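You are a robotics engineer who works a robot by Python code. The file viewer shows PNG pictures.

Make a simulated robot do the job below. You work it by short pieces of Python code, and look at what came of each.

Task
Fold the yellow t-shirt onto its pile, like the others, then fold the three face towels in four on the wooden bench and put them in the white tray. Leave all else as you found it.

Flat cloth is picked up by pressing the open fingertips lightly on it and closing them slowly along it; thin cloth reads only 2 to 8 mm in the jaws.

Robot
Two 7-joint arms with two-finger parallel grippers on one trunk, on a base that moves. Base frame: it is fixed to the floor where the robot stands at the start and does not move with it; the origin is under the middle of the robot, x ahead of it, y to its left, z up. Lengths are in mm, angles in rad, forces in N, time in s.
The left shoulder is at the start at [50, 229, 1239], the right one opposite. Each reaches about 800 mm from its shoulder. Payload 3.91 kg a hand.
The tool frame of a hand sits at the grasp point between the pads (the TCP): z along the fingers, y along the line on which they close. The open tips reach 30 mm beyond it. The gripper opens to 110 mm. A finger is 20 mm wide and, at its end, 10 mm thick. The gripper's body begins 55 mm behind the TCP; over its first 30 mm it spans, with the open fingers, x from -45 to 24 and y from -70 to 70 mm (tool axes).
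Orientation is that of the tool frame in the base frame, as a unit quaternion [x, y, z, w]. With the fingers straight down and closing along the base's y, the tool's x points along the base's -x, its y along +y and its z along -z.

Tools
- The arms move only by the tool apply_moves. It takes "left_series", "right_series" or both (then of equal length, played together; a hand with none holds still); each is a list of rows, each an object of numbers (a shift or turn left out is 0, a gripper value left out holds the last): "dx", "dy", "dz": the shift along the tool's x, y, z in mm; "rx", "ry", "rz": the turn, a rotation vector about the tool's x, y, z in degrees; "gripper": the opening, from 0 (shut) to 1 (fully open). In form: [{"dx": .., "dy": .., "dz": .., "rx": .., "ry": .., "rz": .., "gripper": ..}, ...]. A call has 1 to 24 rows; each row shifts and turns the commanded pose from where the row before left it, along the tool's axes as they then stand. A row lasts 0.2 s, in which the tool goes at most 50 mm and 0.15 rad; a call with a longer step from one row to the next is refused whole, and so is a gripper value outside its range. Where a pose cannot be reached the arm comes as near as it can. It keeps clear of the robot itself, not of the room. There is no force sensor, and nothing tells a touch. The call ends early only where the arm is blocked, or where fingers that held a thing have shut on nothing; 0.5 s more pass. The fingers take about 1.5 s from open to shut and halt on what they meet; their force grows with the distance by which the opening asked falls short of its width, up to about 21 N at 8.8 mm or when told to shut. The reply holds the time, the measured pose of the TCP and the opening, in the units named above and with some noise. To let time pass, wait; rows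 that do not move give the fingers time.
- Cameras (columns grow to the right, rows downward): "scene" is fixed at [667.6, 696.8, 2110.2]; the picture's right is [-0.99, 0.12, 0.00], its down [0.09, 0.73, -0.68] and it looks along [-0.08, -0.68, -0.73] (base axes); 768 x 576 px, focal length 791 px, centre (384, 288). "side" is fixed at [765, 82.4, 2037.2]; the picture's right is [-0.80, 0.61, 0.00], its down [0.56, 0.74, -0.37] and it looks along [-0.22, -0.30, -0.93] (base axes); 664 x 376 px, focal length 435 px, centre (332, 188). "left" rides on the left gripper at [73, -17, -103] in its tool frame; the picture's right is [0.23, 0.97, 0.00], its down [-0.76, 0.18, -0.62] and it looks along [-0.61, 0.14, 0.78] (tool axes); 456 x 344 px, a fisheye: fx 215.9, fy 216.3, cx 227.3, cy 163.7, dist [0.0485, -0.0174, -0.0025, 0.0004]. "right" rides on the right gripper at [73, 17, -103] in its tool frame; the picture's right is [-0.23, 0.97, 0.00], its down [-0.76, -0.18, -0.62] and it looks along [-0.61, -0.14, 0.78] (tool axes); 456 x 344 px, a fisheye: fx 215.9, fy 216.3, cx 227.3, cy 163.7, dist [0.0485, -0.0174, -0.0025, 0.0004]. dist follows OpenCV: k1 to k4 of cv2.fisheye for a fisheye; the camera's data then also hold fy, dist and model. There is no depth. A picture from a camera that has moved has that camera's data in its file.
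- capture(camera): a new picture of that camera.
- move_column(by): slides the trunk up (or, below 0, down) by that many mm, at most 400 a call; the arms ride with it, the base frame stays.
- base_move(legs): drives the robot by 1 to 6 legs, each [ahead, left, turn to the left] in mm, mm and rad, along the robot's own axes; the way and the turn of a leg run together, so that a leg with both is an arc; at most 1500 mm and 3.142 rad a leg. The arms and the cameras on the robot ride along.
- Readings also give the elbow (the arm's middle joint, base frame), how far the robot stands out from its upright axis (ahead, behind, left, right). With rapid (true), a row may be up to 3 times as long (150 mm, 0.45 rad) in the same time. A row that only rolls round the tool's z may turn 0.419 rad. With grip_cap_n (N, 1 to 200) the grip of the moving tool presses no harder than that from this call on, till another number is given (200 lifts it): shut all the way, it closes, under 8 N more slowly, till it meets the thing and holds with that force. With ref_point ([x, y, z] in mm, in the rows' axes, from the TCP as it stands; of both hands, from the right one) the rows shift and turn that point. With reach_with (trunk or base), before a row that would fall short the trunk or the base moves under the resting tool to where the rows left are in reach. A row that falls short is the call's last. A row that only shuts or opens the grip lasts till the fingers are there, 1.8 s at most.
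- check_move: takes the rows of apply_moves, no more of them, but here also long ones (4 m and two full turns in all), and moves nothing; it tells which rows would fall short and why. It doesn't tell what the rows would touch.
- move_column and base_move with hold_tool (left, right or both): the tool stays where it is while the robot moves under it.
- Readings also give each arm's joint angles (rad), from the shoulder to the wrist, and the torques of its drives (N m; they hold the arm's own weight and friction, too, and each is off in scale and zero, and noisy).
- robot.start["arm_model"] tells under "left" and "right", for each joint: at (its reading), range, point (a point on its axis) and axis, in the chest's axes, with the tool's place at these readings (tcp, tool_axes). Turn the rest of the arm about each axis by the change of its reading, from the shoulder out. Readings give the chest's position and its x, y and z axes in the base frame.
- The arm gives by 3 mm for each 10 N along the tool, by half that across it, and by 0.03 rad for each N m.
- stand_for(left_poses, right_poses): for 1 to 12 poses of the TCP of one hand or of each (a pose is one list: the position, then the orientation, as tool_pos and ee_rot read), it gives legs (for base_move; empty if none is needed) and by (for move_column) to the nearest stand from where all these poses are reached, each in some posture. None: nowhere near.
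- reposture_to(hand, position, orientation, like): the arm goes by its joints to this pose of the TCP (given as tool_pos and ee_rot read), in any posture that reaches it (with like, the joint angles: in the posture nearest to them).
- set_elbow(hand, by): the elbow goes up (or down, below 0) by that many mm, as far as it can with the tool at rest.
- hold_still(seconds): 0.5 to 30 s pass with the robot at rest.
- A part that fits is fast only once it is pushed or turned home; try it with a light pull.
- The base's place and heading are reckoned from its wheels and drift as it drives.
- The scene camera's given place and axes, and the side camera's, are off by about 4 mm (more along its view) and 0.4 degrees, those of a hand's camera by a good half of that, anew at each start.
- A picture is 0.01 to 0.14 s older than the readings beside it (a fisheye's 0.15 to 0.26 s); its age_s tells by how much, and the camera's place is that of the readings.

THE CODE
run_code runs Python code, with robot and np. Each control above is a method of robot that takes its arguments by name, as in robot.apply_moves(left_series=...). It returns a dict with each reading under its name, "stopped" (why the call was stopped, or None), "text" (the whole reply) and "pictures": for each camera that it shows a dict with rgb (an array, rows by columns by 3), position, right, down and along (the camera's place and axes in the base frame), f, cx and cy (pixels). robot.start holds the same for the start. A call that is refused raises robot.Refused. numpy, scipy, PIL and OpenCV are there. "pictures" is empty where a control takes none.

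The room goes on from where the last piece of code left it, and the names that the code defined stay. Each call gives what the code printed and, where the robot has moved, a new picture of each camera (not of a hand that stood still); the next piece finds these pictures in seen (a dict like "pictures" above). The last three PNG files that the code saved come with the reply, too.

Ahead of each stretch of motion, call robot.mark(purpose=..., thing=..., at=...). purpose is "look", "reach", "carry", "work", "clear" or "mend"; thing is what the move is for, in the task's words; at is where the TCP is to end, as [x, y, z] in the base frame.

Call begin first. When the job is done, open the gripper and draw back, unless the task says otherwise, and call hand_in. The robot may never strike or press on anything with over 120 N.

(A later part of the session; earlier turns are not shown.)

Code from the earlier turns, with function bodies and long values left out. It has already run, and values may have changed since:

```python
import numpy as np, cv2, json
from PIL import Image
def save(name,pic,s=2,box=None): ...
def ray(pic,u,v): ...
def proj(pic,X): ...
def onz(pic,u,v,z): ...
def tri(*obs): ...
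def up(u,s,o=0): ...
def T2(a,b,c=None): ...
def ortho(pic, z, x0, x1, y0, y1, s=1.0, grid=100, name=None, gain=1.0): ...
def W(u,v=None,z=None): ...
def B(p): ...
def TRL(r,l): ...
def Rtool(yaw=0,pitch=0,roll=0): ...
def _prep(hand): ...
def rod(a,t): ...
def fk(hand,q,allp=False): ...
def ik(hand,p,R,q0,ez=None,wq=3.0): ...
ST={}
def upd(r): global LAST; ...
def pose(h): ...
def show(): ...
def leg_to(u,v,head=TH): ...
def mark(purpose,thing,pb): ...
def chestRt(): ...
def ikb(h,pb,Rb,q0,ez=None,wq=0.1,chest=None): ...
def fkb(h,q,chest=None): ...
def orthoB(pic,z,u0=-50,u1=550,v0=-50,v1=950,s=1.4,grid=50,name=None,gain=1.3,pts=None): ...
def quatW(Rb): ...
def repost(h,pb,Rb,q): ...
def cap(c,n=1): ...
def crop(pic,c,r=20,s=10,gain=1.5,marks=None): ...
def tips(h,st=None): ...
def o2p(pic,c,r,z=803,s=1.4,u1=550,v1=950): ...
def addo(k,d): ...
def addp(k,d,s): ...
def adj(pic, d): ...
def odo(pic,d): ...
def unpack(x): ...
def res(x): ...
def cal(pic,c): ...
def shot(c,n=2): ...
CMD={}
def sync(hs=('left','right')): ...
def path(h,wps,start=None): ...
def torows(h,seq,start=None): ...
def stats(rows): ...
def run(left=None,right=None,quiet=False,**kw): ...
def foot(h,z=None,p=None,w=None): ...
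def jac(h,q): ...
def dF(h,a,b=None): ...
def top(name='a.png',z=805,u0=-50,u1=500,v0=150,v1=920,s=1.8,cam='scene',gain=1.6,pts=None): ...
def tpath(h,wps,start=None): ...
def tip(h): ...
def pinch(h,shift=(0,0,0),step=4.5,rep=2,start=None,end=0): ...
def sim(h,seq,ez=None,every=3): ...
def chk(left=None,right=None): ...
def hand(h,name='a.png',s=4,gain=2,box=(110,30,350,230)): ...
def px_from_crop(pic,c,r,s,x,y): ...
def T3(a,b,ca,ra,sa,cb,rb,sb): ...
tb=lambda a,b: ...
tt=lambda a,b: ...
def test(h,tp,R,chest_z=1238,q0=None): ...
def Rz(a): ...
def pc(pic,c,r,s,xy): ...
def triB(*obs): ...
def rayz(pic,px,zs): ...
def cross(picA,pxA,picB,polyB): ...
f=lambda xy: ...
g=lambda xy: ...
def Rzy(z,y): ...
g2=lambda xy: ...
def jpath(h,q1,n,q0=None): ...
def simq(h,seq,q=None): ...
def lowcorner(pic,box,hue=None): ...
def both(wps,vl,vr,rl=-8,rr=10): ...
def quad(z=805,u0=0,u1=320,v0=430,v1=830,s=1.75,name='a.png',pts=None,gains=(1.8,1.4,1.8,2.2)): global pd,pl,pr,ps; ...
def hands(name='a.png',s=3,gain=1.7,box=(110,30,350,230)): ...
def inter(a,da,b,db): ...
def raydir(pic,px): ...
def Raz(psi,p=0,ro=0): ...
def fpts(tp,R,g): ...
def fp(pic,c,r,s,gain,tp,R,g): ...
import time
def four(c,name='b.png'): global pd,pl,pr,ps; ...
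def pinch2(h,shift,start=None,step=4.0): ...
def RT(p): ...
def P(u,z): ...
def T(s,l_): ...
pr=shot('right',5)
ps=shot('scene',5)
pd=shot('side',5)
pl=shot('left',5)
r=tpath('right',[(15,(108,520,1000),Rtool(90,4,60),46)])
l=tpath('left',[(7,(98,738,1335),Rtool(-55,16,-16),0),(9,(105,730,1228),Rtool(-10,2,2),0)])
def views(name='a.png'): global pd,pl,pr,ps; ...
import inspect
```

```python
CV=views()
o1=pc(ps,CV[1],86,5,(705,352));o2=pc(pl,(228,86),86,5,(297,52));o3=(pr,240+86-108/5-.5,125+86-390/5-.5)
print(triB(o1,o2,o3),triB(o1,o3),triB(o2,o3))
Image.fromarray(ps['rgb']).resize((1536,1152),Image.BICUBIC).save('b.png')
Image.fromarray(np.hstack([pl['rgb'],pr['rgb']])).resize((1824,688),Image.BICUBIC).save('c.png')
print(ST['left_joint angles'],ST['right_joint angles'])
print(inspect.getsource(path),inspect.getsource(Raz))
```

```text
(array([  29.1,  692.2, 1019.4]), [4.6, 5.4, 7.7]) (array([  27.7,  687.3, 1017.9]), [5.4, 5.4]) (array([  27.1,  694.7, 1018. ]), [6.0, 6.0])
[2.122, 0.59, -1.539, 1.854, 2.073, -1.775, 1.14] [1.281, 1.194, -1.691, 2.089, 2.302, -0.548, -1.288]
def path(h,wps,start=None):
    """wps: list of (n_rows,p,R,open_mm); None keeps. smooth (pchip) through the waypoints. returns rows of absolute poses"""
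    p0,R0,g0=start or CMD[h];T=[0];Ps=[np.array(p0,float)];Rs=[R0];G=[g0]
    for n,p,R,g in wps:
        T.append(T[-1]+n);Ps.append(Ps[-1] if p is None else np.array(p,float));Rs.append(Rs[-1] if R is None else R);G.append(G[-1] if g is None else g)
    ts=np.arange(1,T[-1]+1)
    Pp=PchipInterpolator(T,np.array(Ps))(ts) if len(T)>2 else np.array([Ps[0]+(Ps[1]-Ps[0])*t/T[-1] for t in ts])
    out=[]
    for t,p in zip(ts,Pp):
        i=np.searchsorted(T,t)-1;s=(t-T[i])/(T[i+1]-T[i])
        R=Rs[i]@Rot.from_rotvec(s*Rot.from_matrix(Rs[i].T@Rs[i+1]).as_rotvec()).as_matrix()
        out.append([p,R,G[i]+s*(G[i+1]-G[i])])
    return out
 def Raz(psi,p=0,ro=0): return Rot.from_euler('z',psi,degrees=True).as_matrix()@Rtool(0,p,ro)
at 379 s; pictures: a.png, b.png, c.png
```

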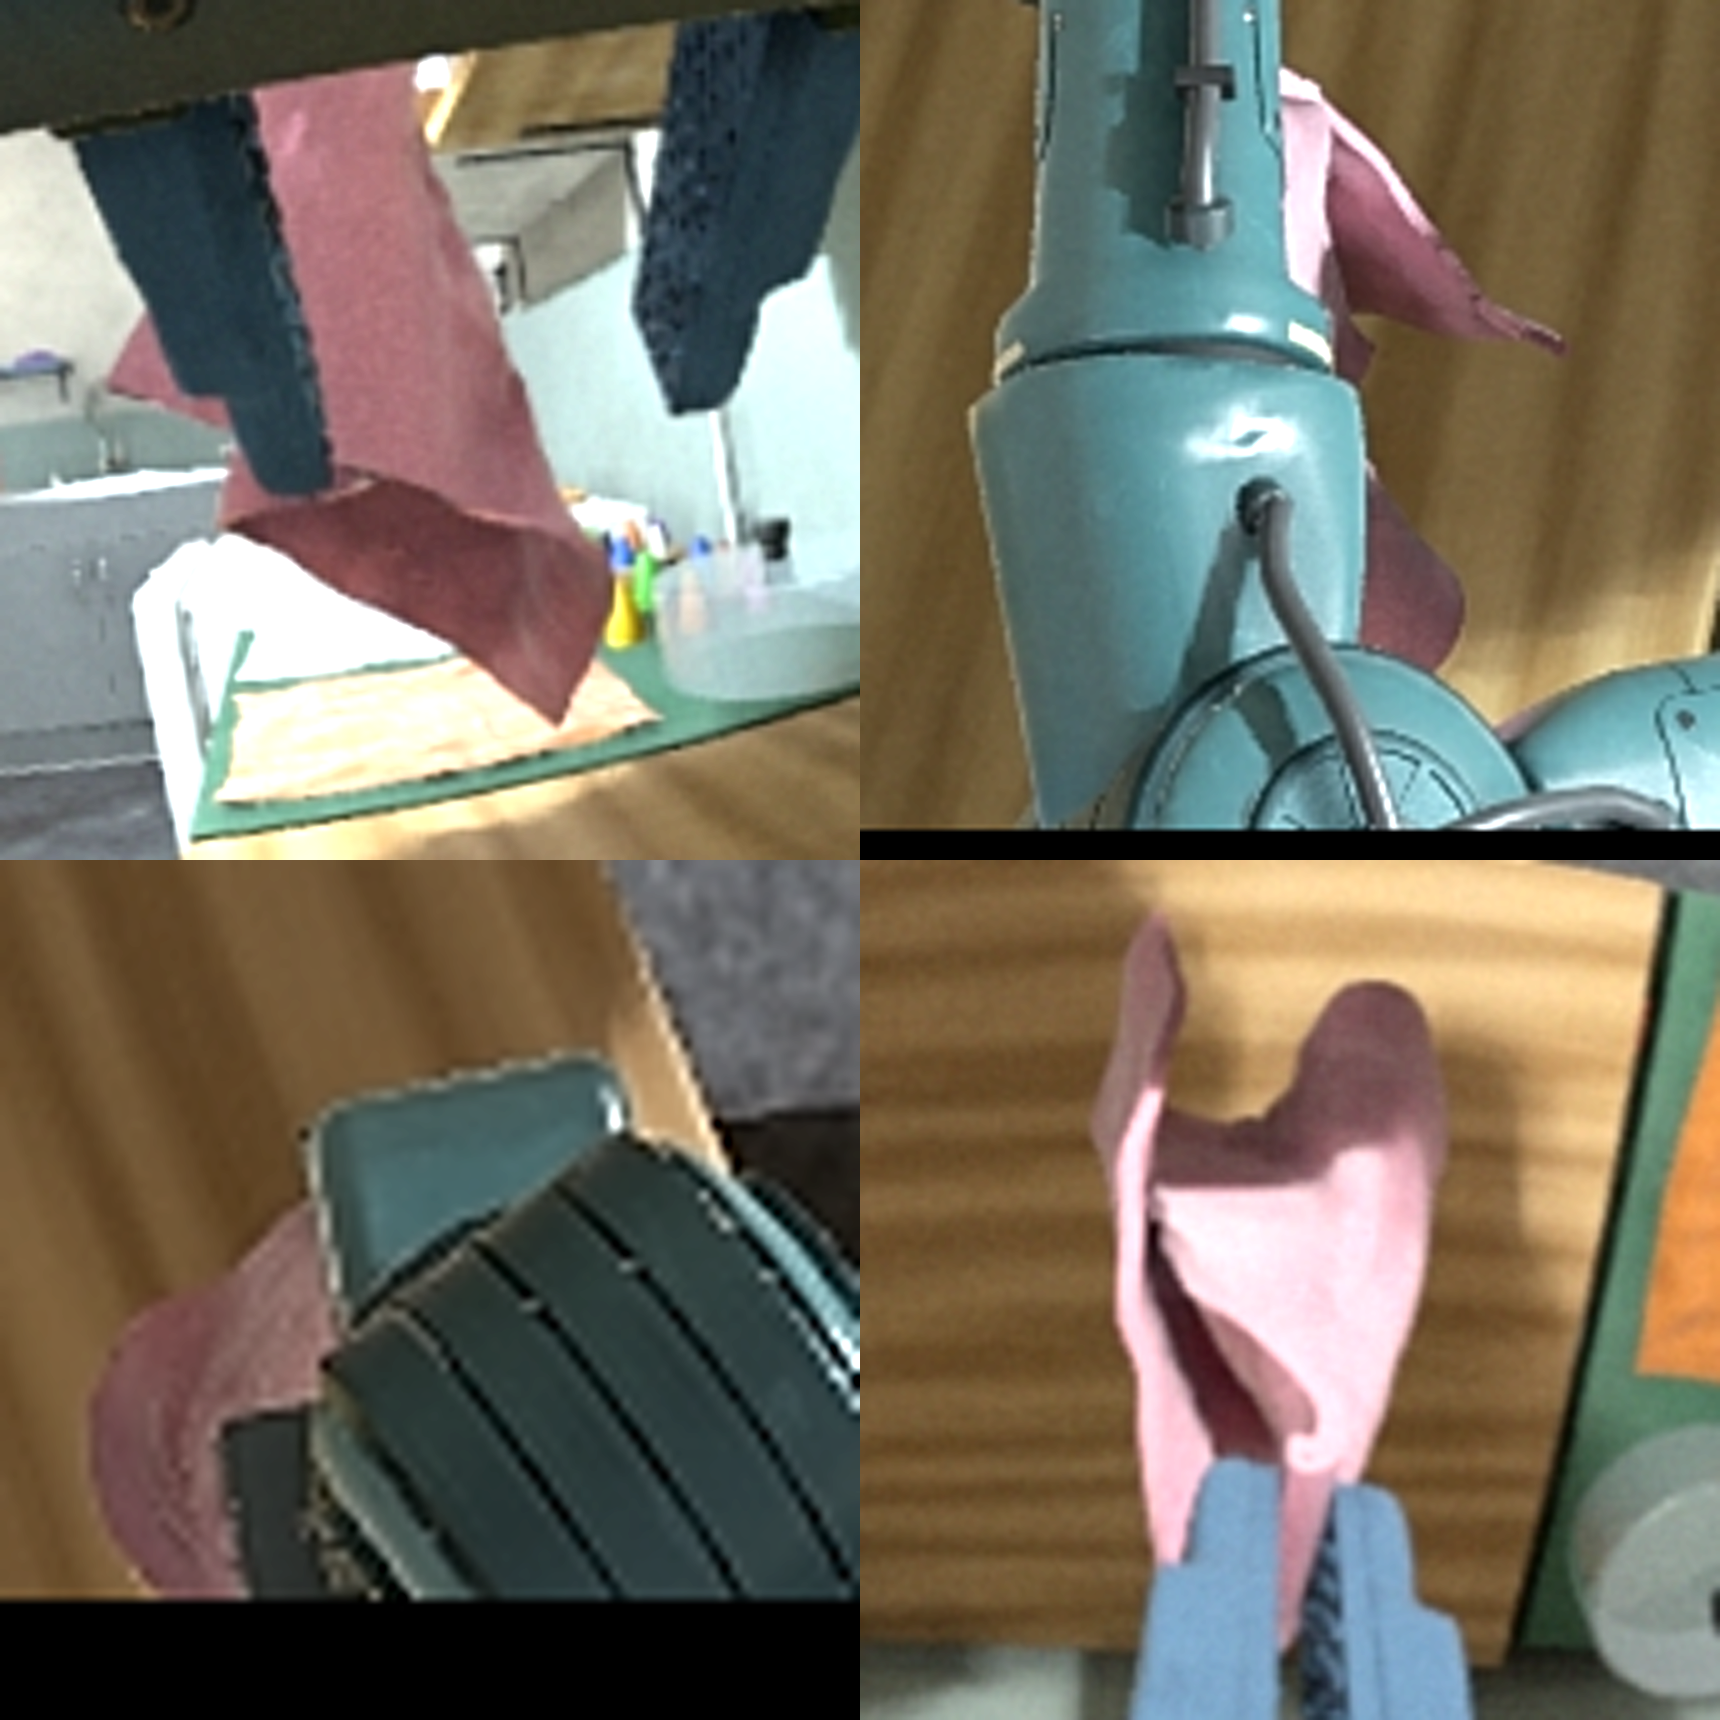

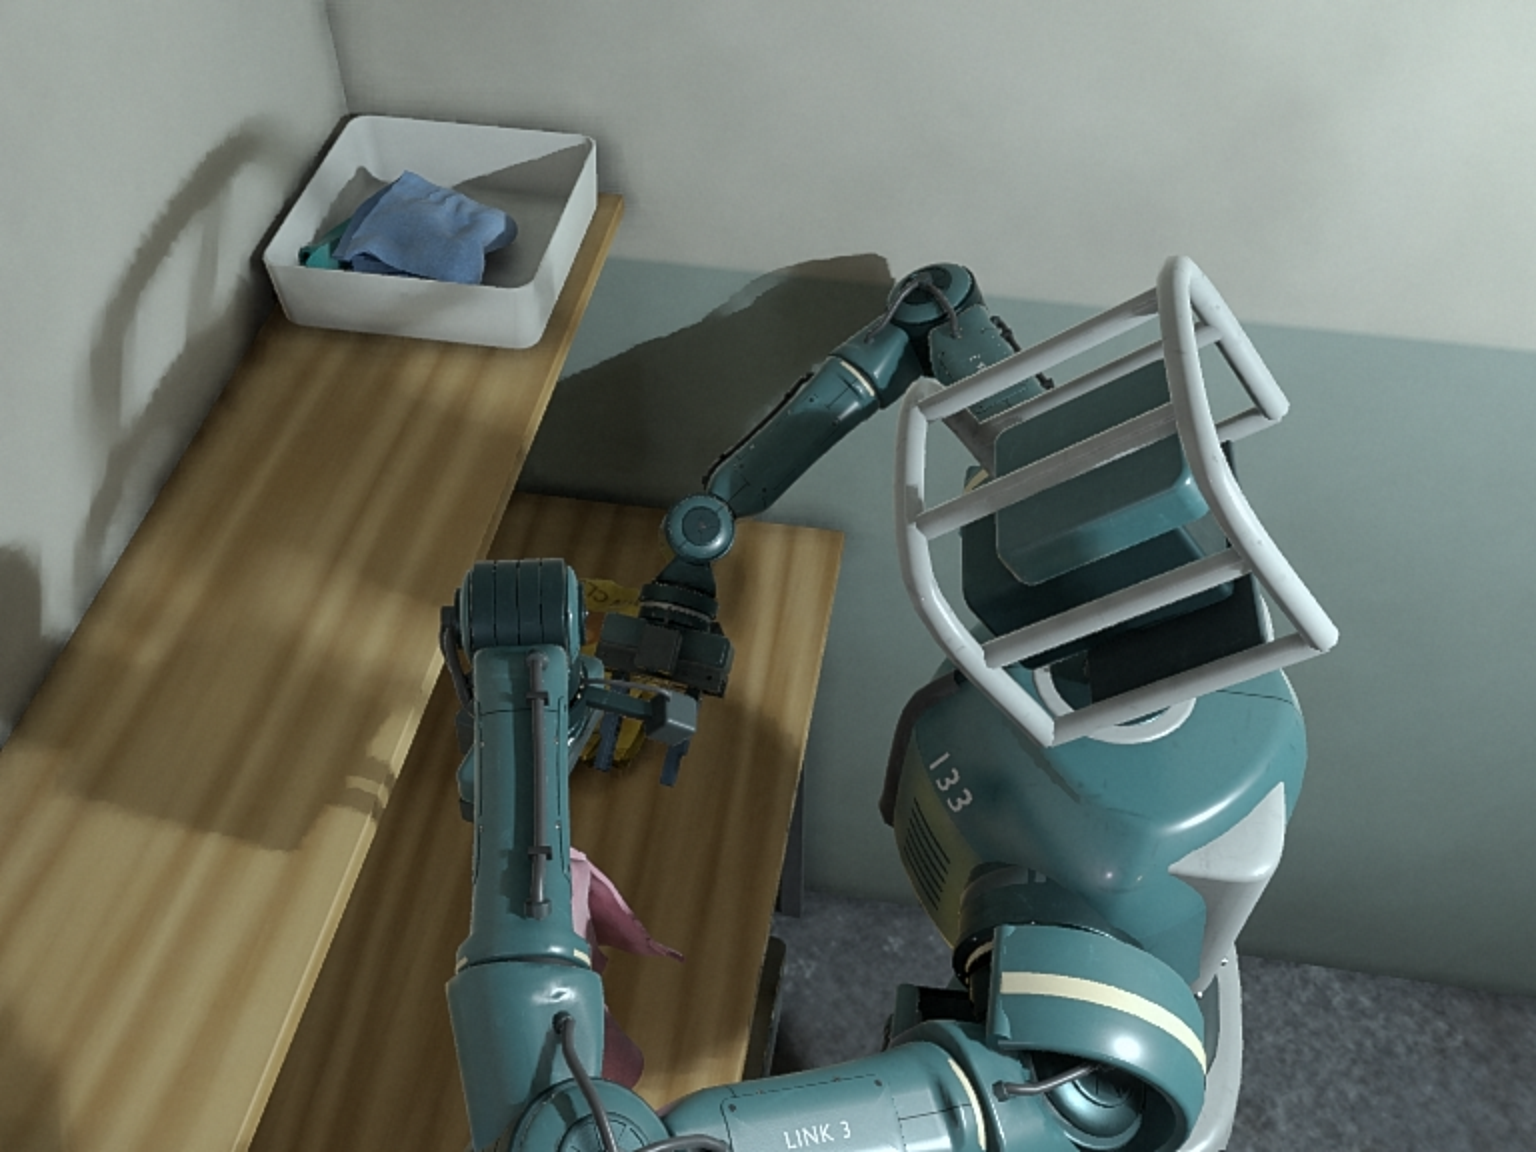

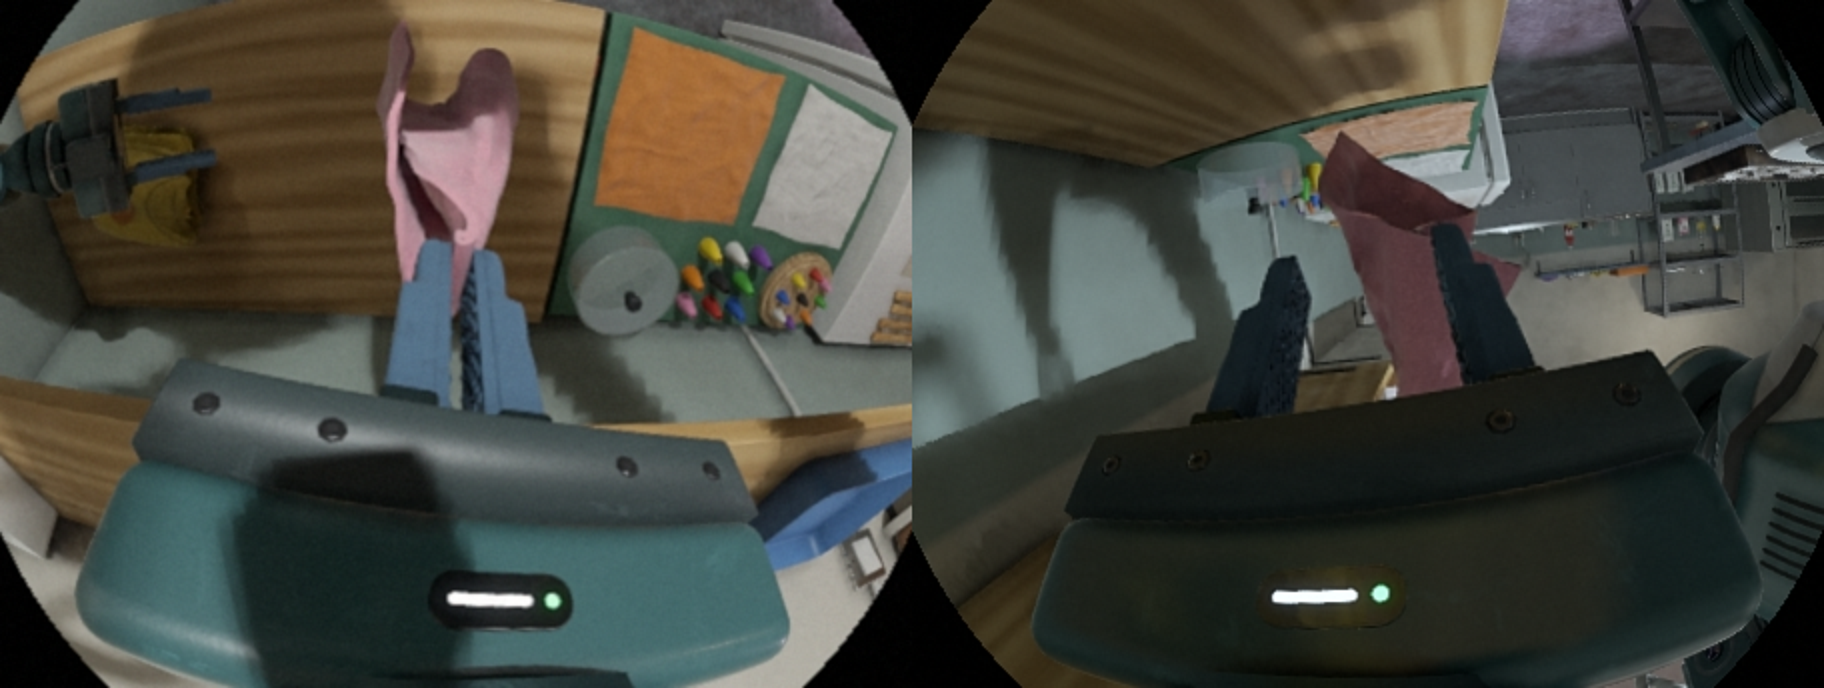

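```python
l=tpath('left',[(12,(75,735,1228),Rtool(75,2,2),None)])
r=tpath('right',[(12,(110,585,1032),Rtool(90,2,68),46)])
chk(l,r);sim('left',l,every=4);sim('right',r,every=6)
mark('reach','pink face towel, second corner',(110,585,1032))
run(l,r);time.sleep(3);CV=views()
```

```text
left 12 (np.float64(2.5), np.float64(0.124))
right 12 (np.float64(5.8), np.float64(0.012))
every row is in reach
left 3 [ 2.2   0.6  -1.61  1.89  2.13 -1.73  1.63] 0.0 elb [  -2. 1007. 1396.] wr [  87.  724. 1448.]
left 7 [ 2.28  0.61 -1.68  1.92  2.18 -1.68  2.12] 0.0 elb [ -15. 1009. 1410.] wr [  77.  726. 1448.]
left 11 [ 2.37  0.61 -1.76  1.96  2.23 -1.63  2.6 ] 0.0 elb [ -31. 1011. 1425.] wr [  67.  727. 1448.]
right 5 [ 1.27  1.12 -1.66  2.09  2.35 -0.51 -1.28] 0.0 elb [ -72.  120. 1192.] wr [  97.  355. 1112.]
right 11 [ 1.25  1.04 -1.63  2.08  2.39 -0.47 -1.28] 0.0 elb [ -53.  133. 1183.] wr [ 102.  381. 1114.]
left at [  75.6  734.9 1255.5] err [ 1.7  1.  -2.5] rot [-0.005  0.003 -0.   ] open 6.2 elb [ -31. 1012. 1425.] q [ 2.37  0.62 -1.77  1.96  2.23 -1.62  2.59] tq [9.0, -1.02, 4.93, -3.9, -0.11, -0.03, 0.02]
right at [ 110.5  558.8 1044.3] err [1.6 1.6 1.1] rot [-0.002 -0.001  0.001] open 46.3 elb [ -51.  134. 1184.] q [ 1.26  1.04 -1.64  2.08  2.39 -0.47 -1.27] tq [8.98, 2.09, 5.21, 2.11, 0.45, 0.25, -0.01]
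t 381.6 chest [-268.  619. 1238.]
at 384 s; pictures: scene, right, left, side, a.png
```

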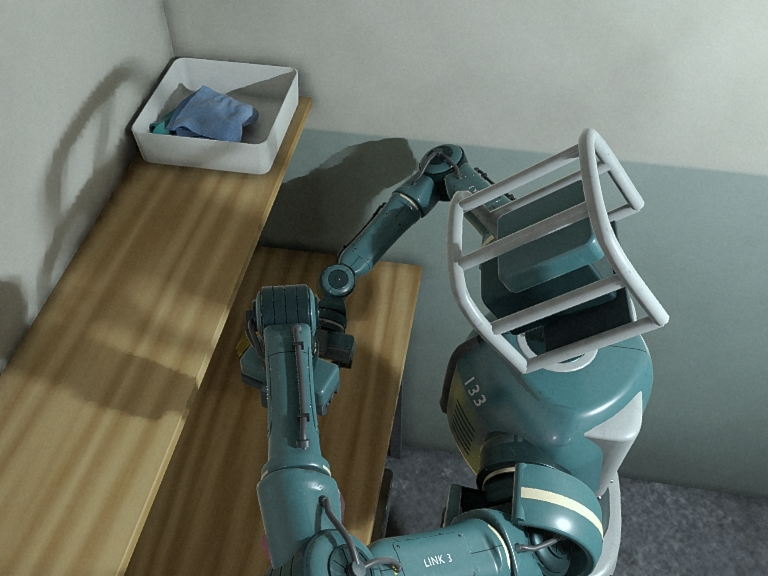

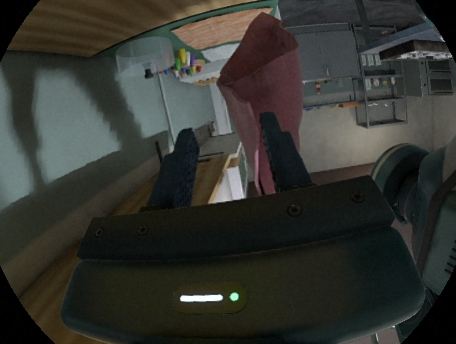

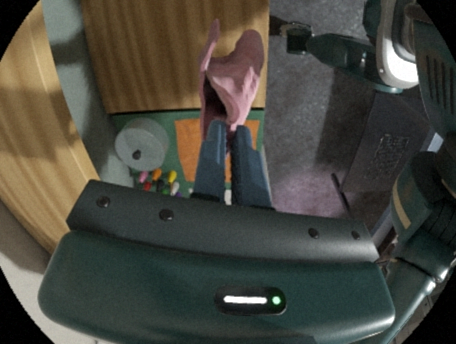

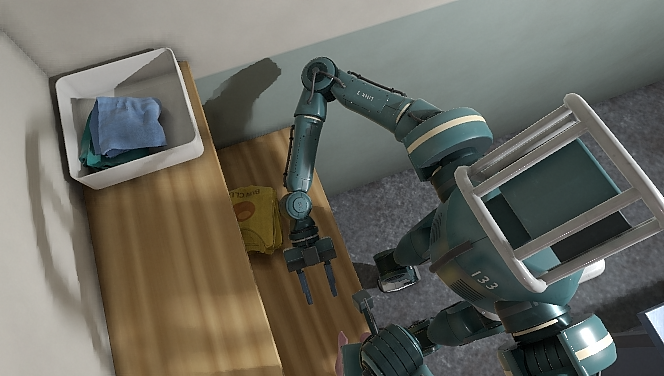

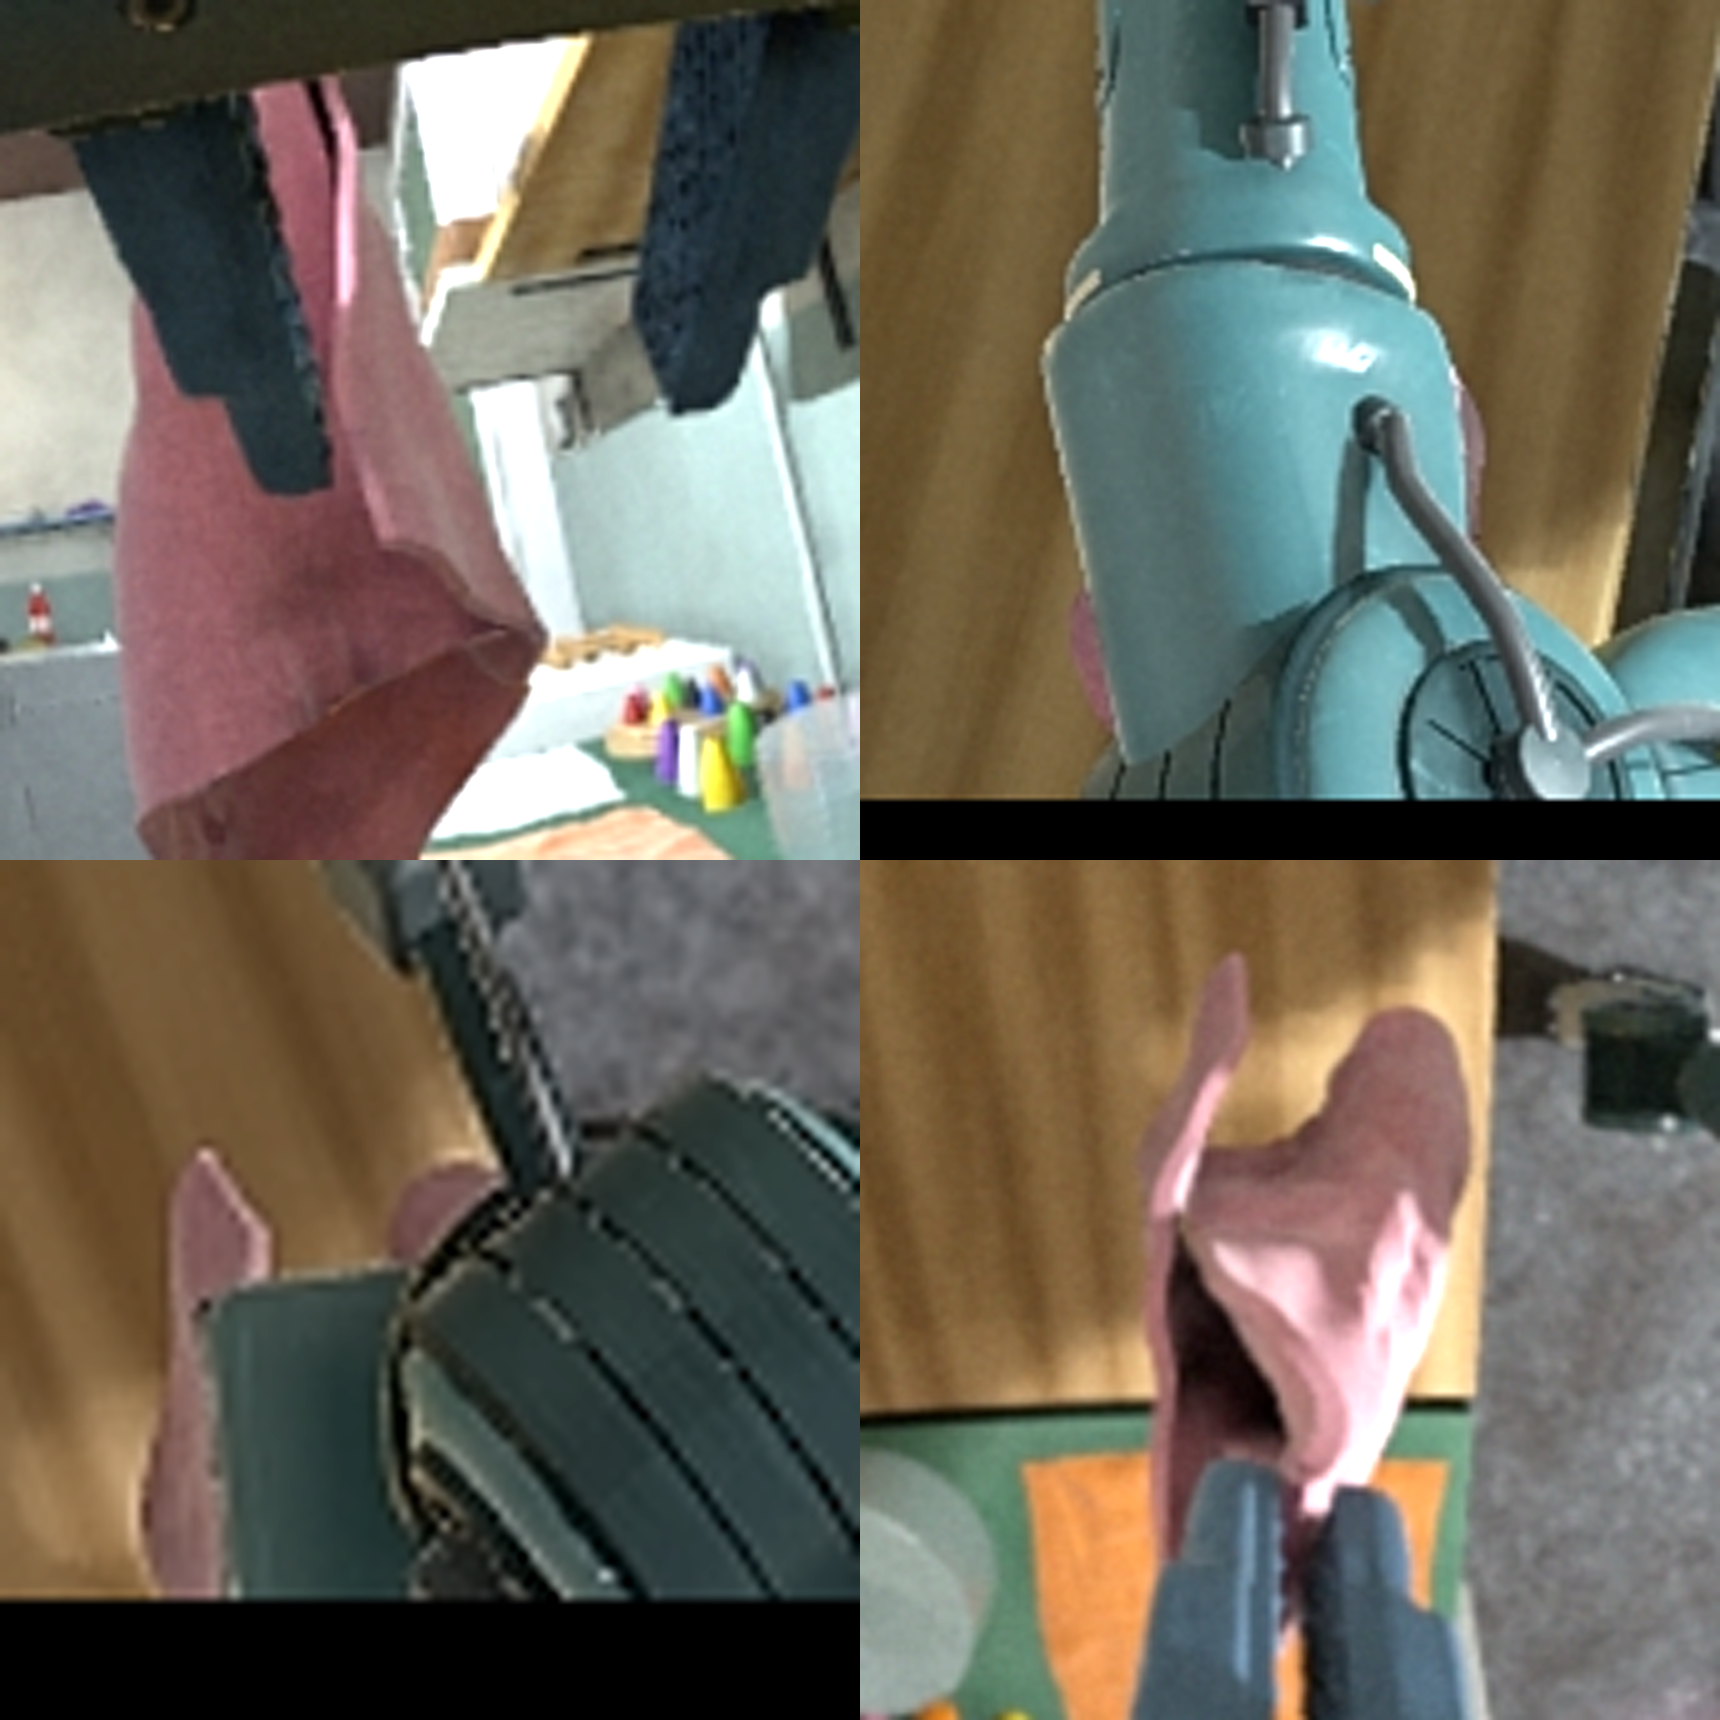

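```python
CV=views()
def RP(x,y): return (pr,240+86-x/5-.5,125+86-y/5-.5)
o1=pc(pd,CV[2],43,10,(205,290));o2=pc(pl,(228,86),86,5,(375,95));o3=RP(383,545)
print(triB(o1,o2,o3),triB(o1,o3),triB(o2,o3))
# hem kink toward a
print(triB(pc(pd,CV[2],43,10,(265,375)),RP(343,300)),triB(pc(pl,(228,86),86,5,(365,212)),RP(343,300)))
print(triB(pc(pl,(228,86),86,5,(283,300)),RP(545,635)))
a=crop(pr,(240,110),50,9,2.2)[::-1,::-1];b=crop(pl,(215,50),50,9,1.6)
Image.fromarray(np.hstack([a,b])).save('b.png')
```

```text
(array([  95.7,  666. , 1016.7]), [8.1, 7.3, 5.5]) (array([  94.9,  658.7, 1015.7]), [4.6, 4.6]) (array([  93.8,  673.2, 1016.4]), [3.6, 3.6])
(array([  93.7,  681.6, 1073.2]), [2.6, 2.6]) (array([  93.9,  699.8, 1078.1]), [2.6, 2.6])
(array([132.8, 742.9, 983.7]), [2.4, 2.4])
at 384 s; pictures: a.png, b.png
```

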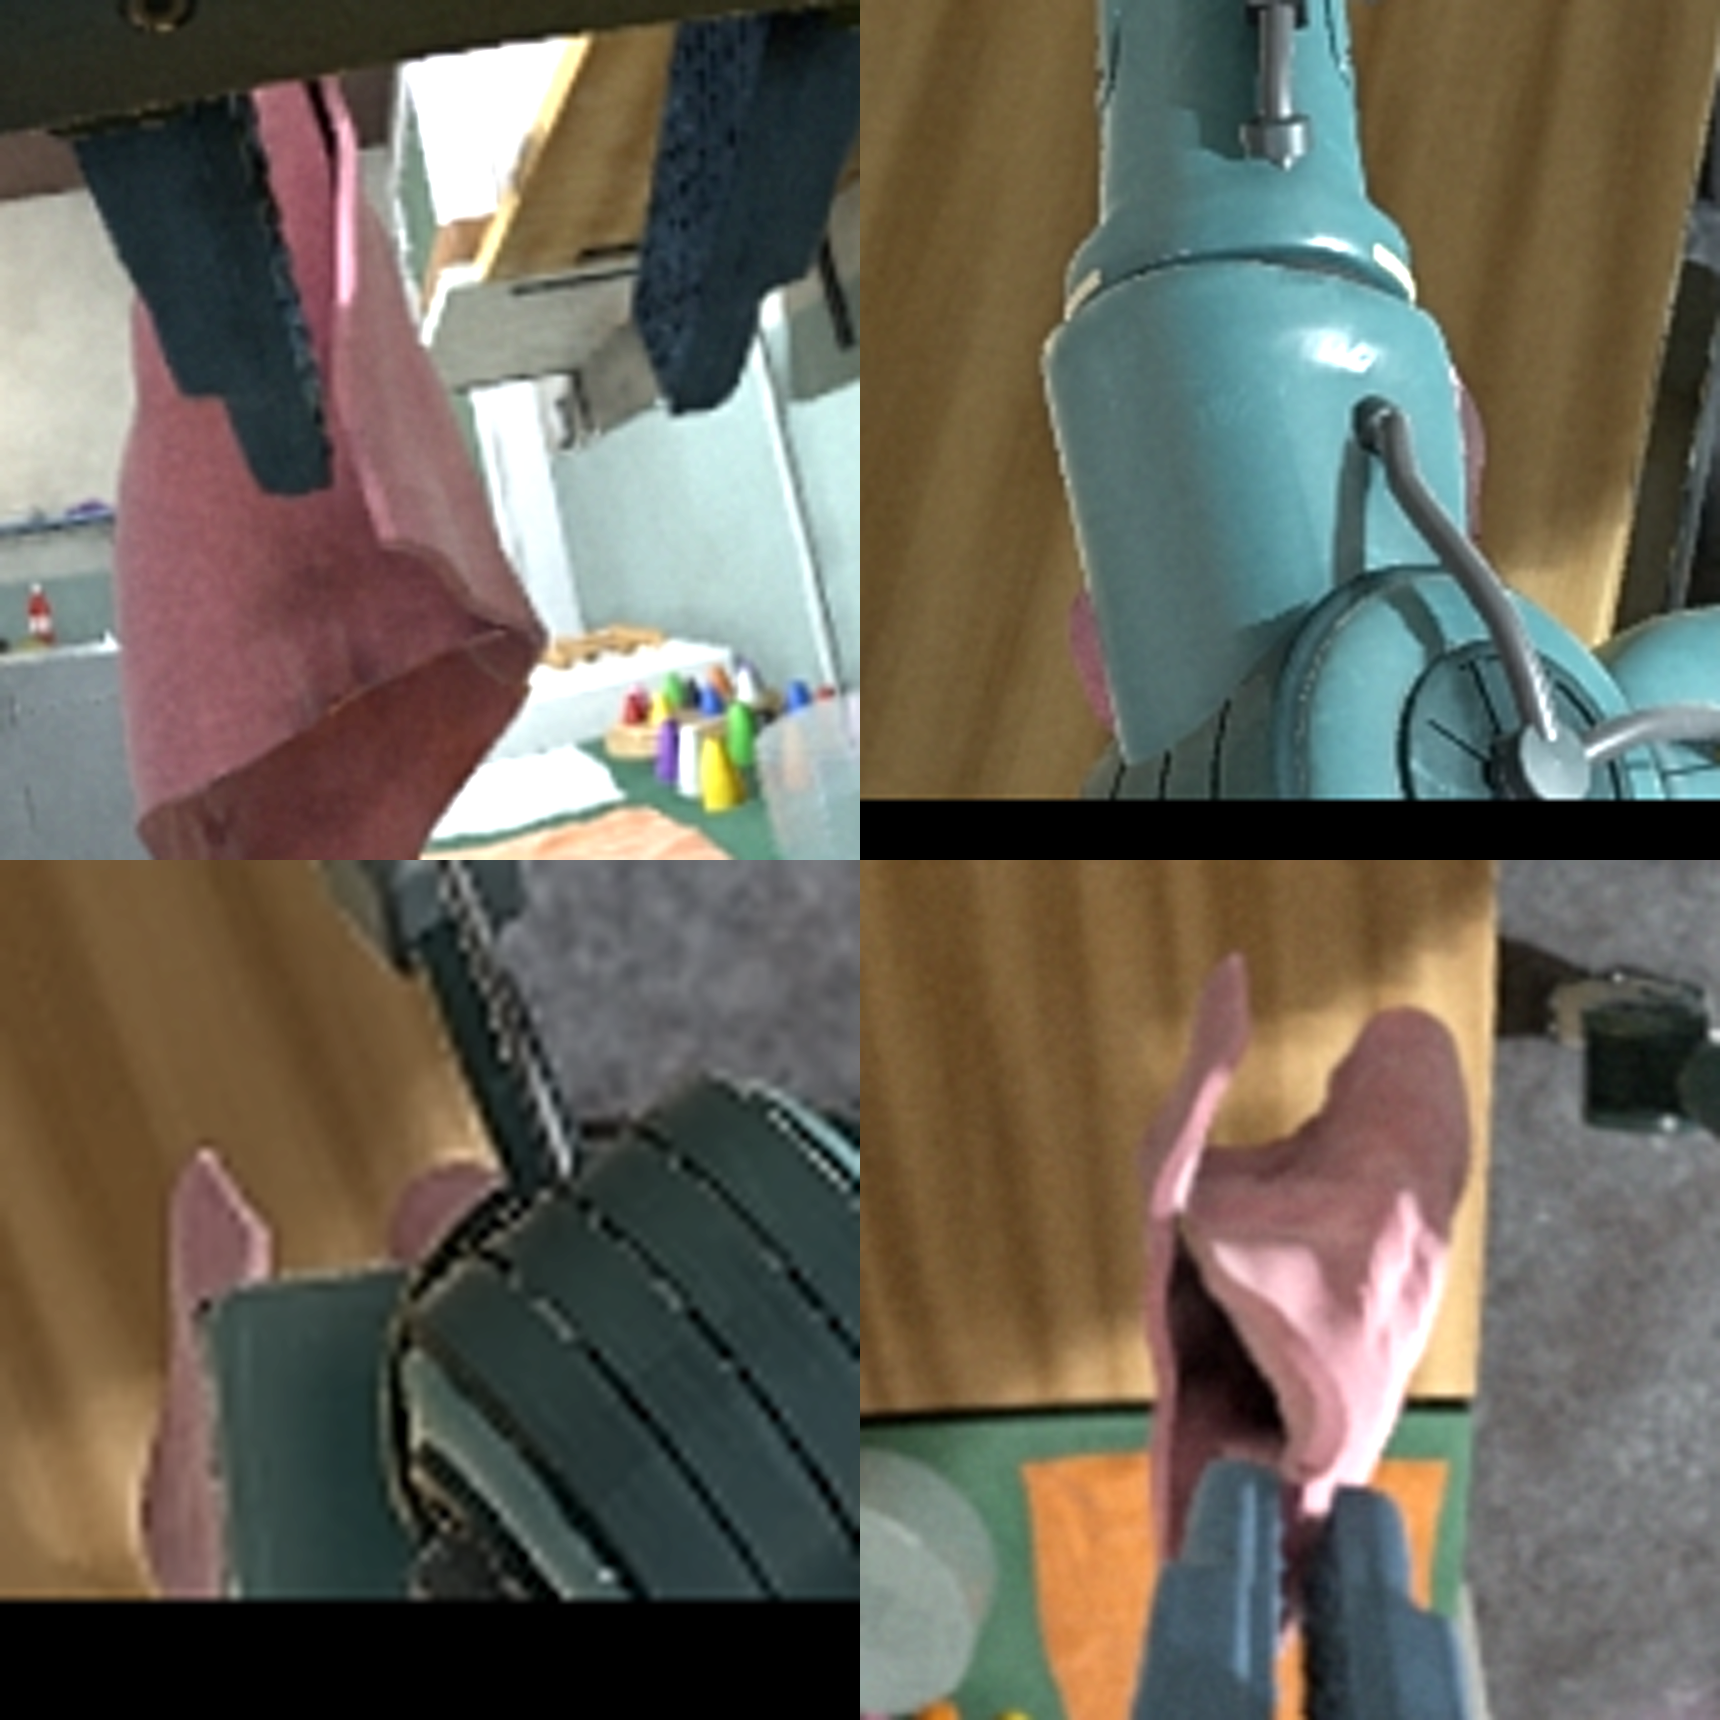

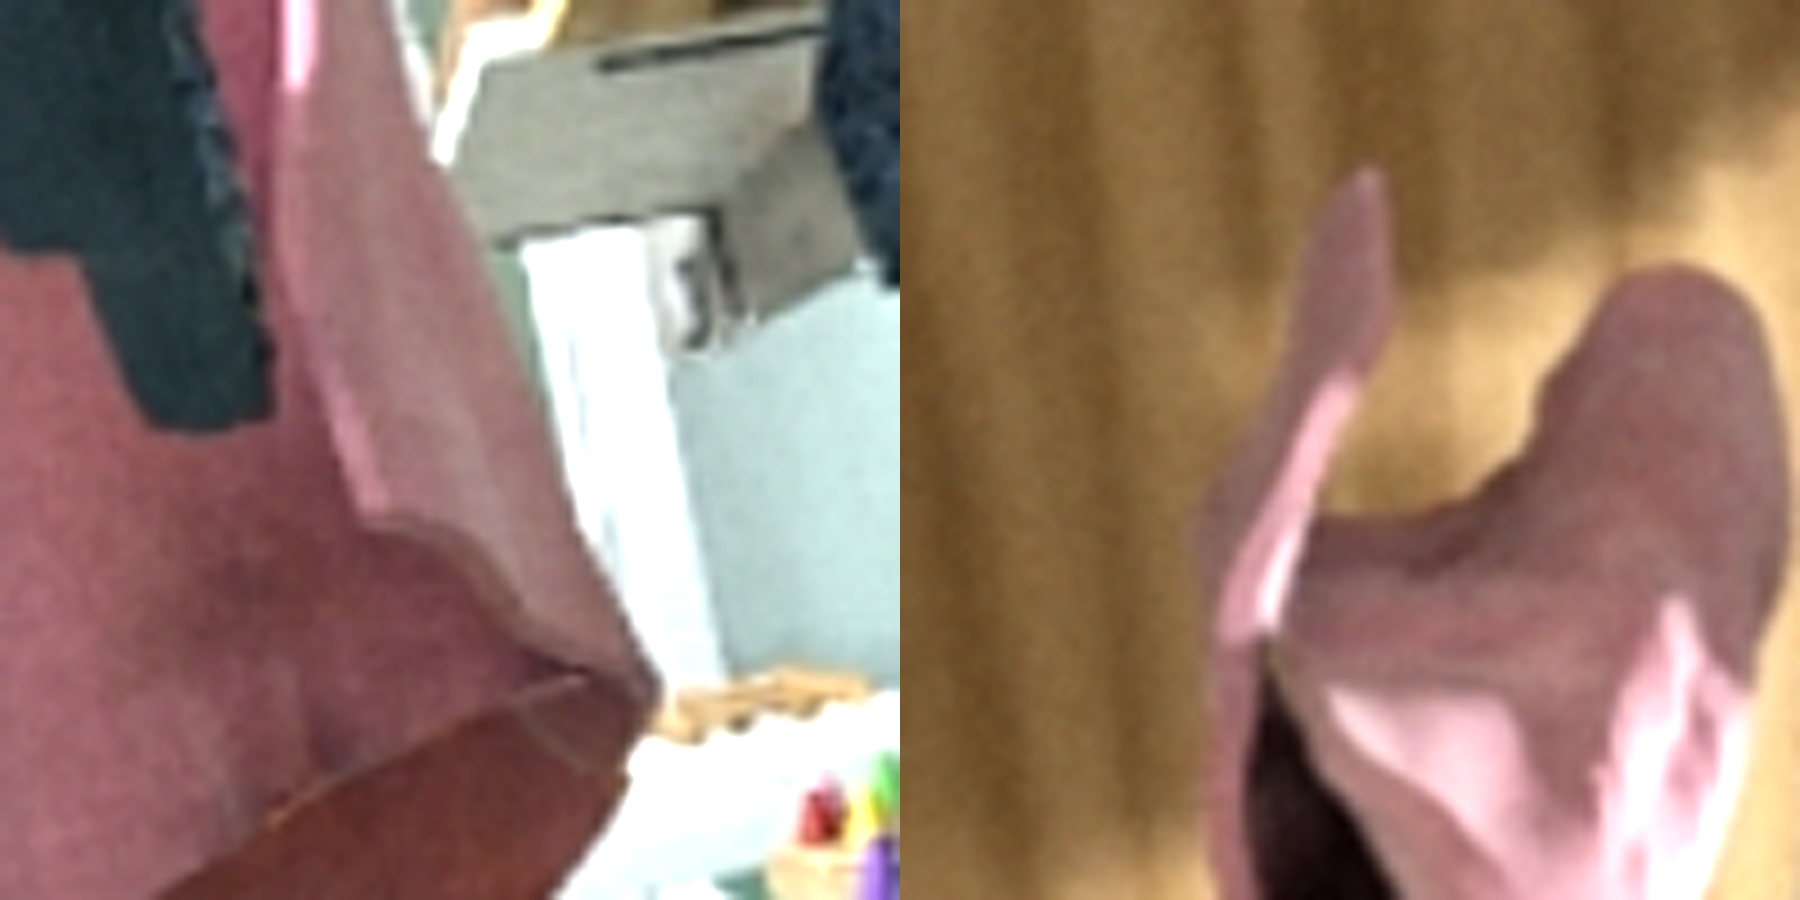

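```python
p,R=pose('right');tp=tip('right')
F=fpts(tp,R,46.3)
m=[proj(pd,W(x)) for x in F]
c=(330,310)
Image.fromarray(crop(pd,c,45,12,1.8,marks=m+[proj(pd,W([95,666,1016]))])).save('a.png')
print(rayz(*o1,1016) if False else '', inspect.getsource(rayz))
```

```text
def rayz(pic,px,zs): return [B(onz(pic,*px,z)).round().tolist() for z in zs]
at 384 s; pictures: a.png
```

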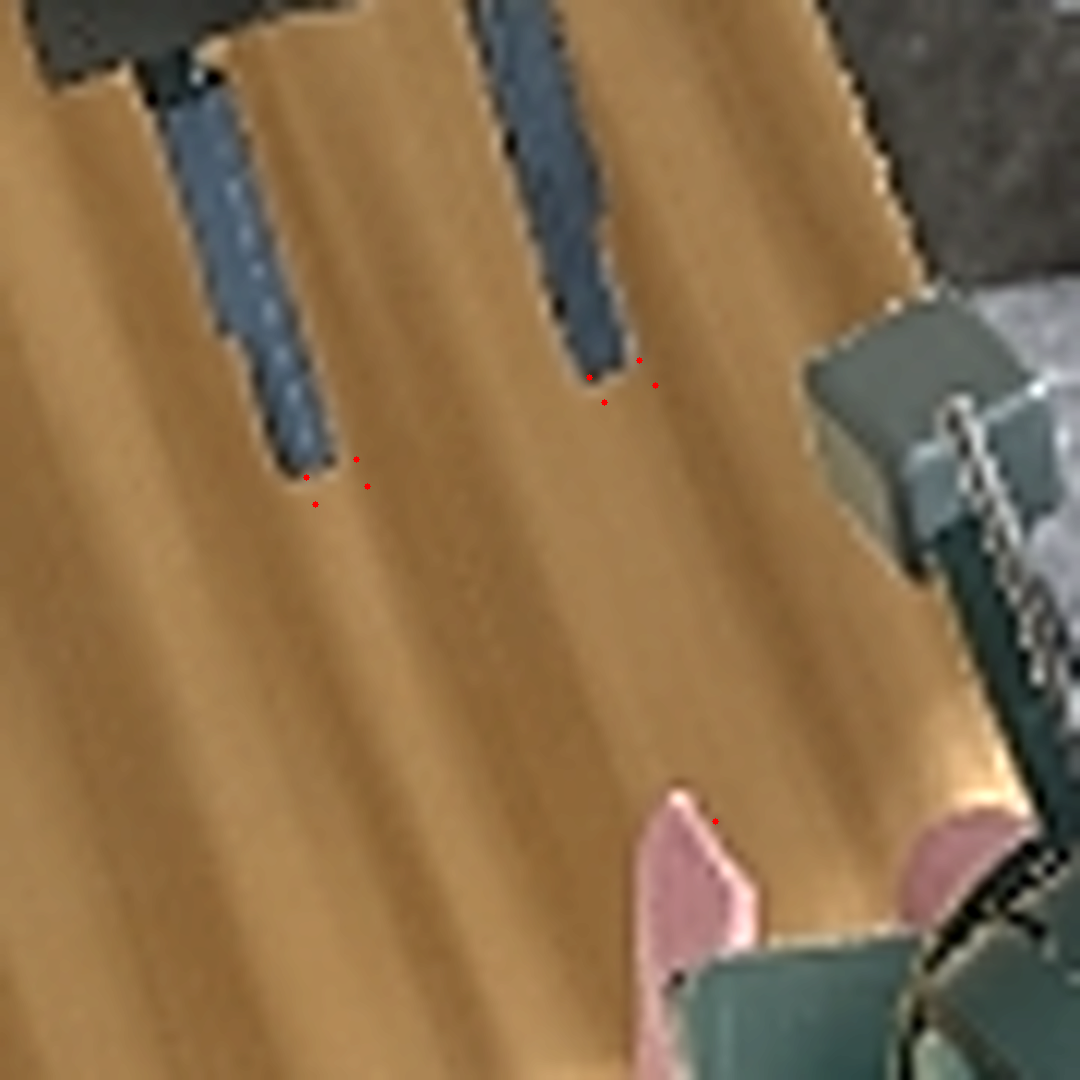

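```python
Rg=Rtool(90,11,68)
r=tpath('right',[(4,(97,648,1033),Rg,42),(4,(103,692,1018),Rg,38)])
chk(None,r)
mark('reach','pink face towel, second corner',(103,692,1018))
run(None,r);time.sleep(1);CV=views()
a=crop(pr,(240,125),50,9,2.2)[::-1,::-1];b=crop(pd,(335,335),30,15,1.6)
Image.fromarray(np.hstack([a,b])).save('b.png')
```

```text
right 8 (np.float64(18.8), np.float64(0.039))
every row is in reach
right at [  97.9  666.7 1029.9] err [0.6 2.  0.9] rot [-0.002 -0.001 -0.001] open 37.4 elb [  54.  241. 1262.] q [ 1.7   0.56 -2.23  2.14  2.3   0.29 -0.94] tq [10.76, 0.82, 4.98, 0.98, -0.24, 0.5, 0.05]
t 386.5 chest [-268.  620. 1238.]
at 387 s; pictures: scene, right, side, a.png, b.png
```

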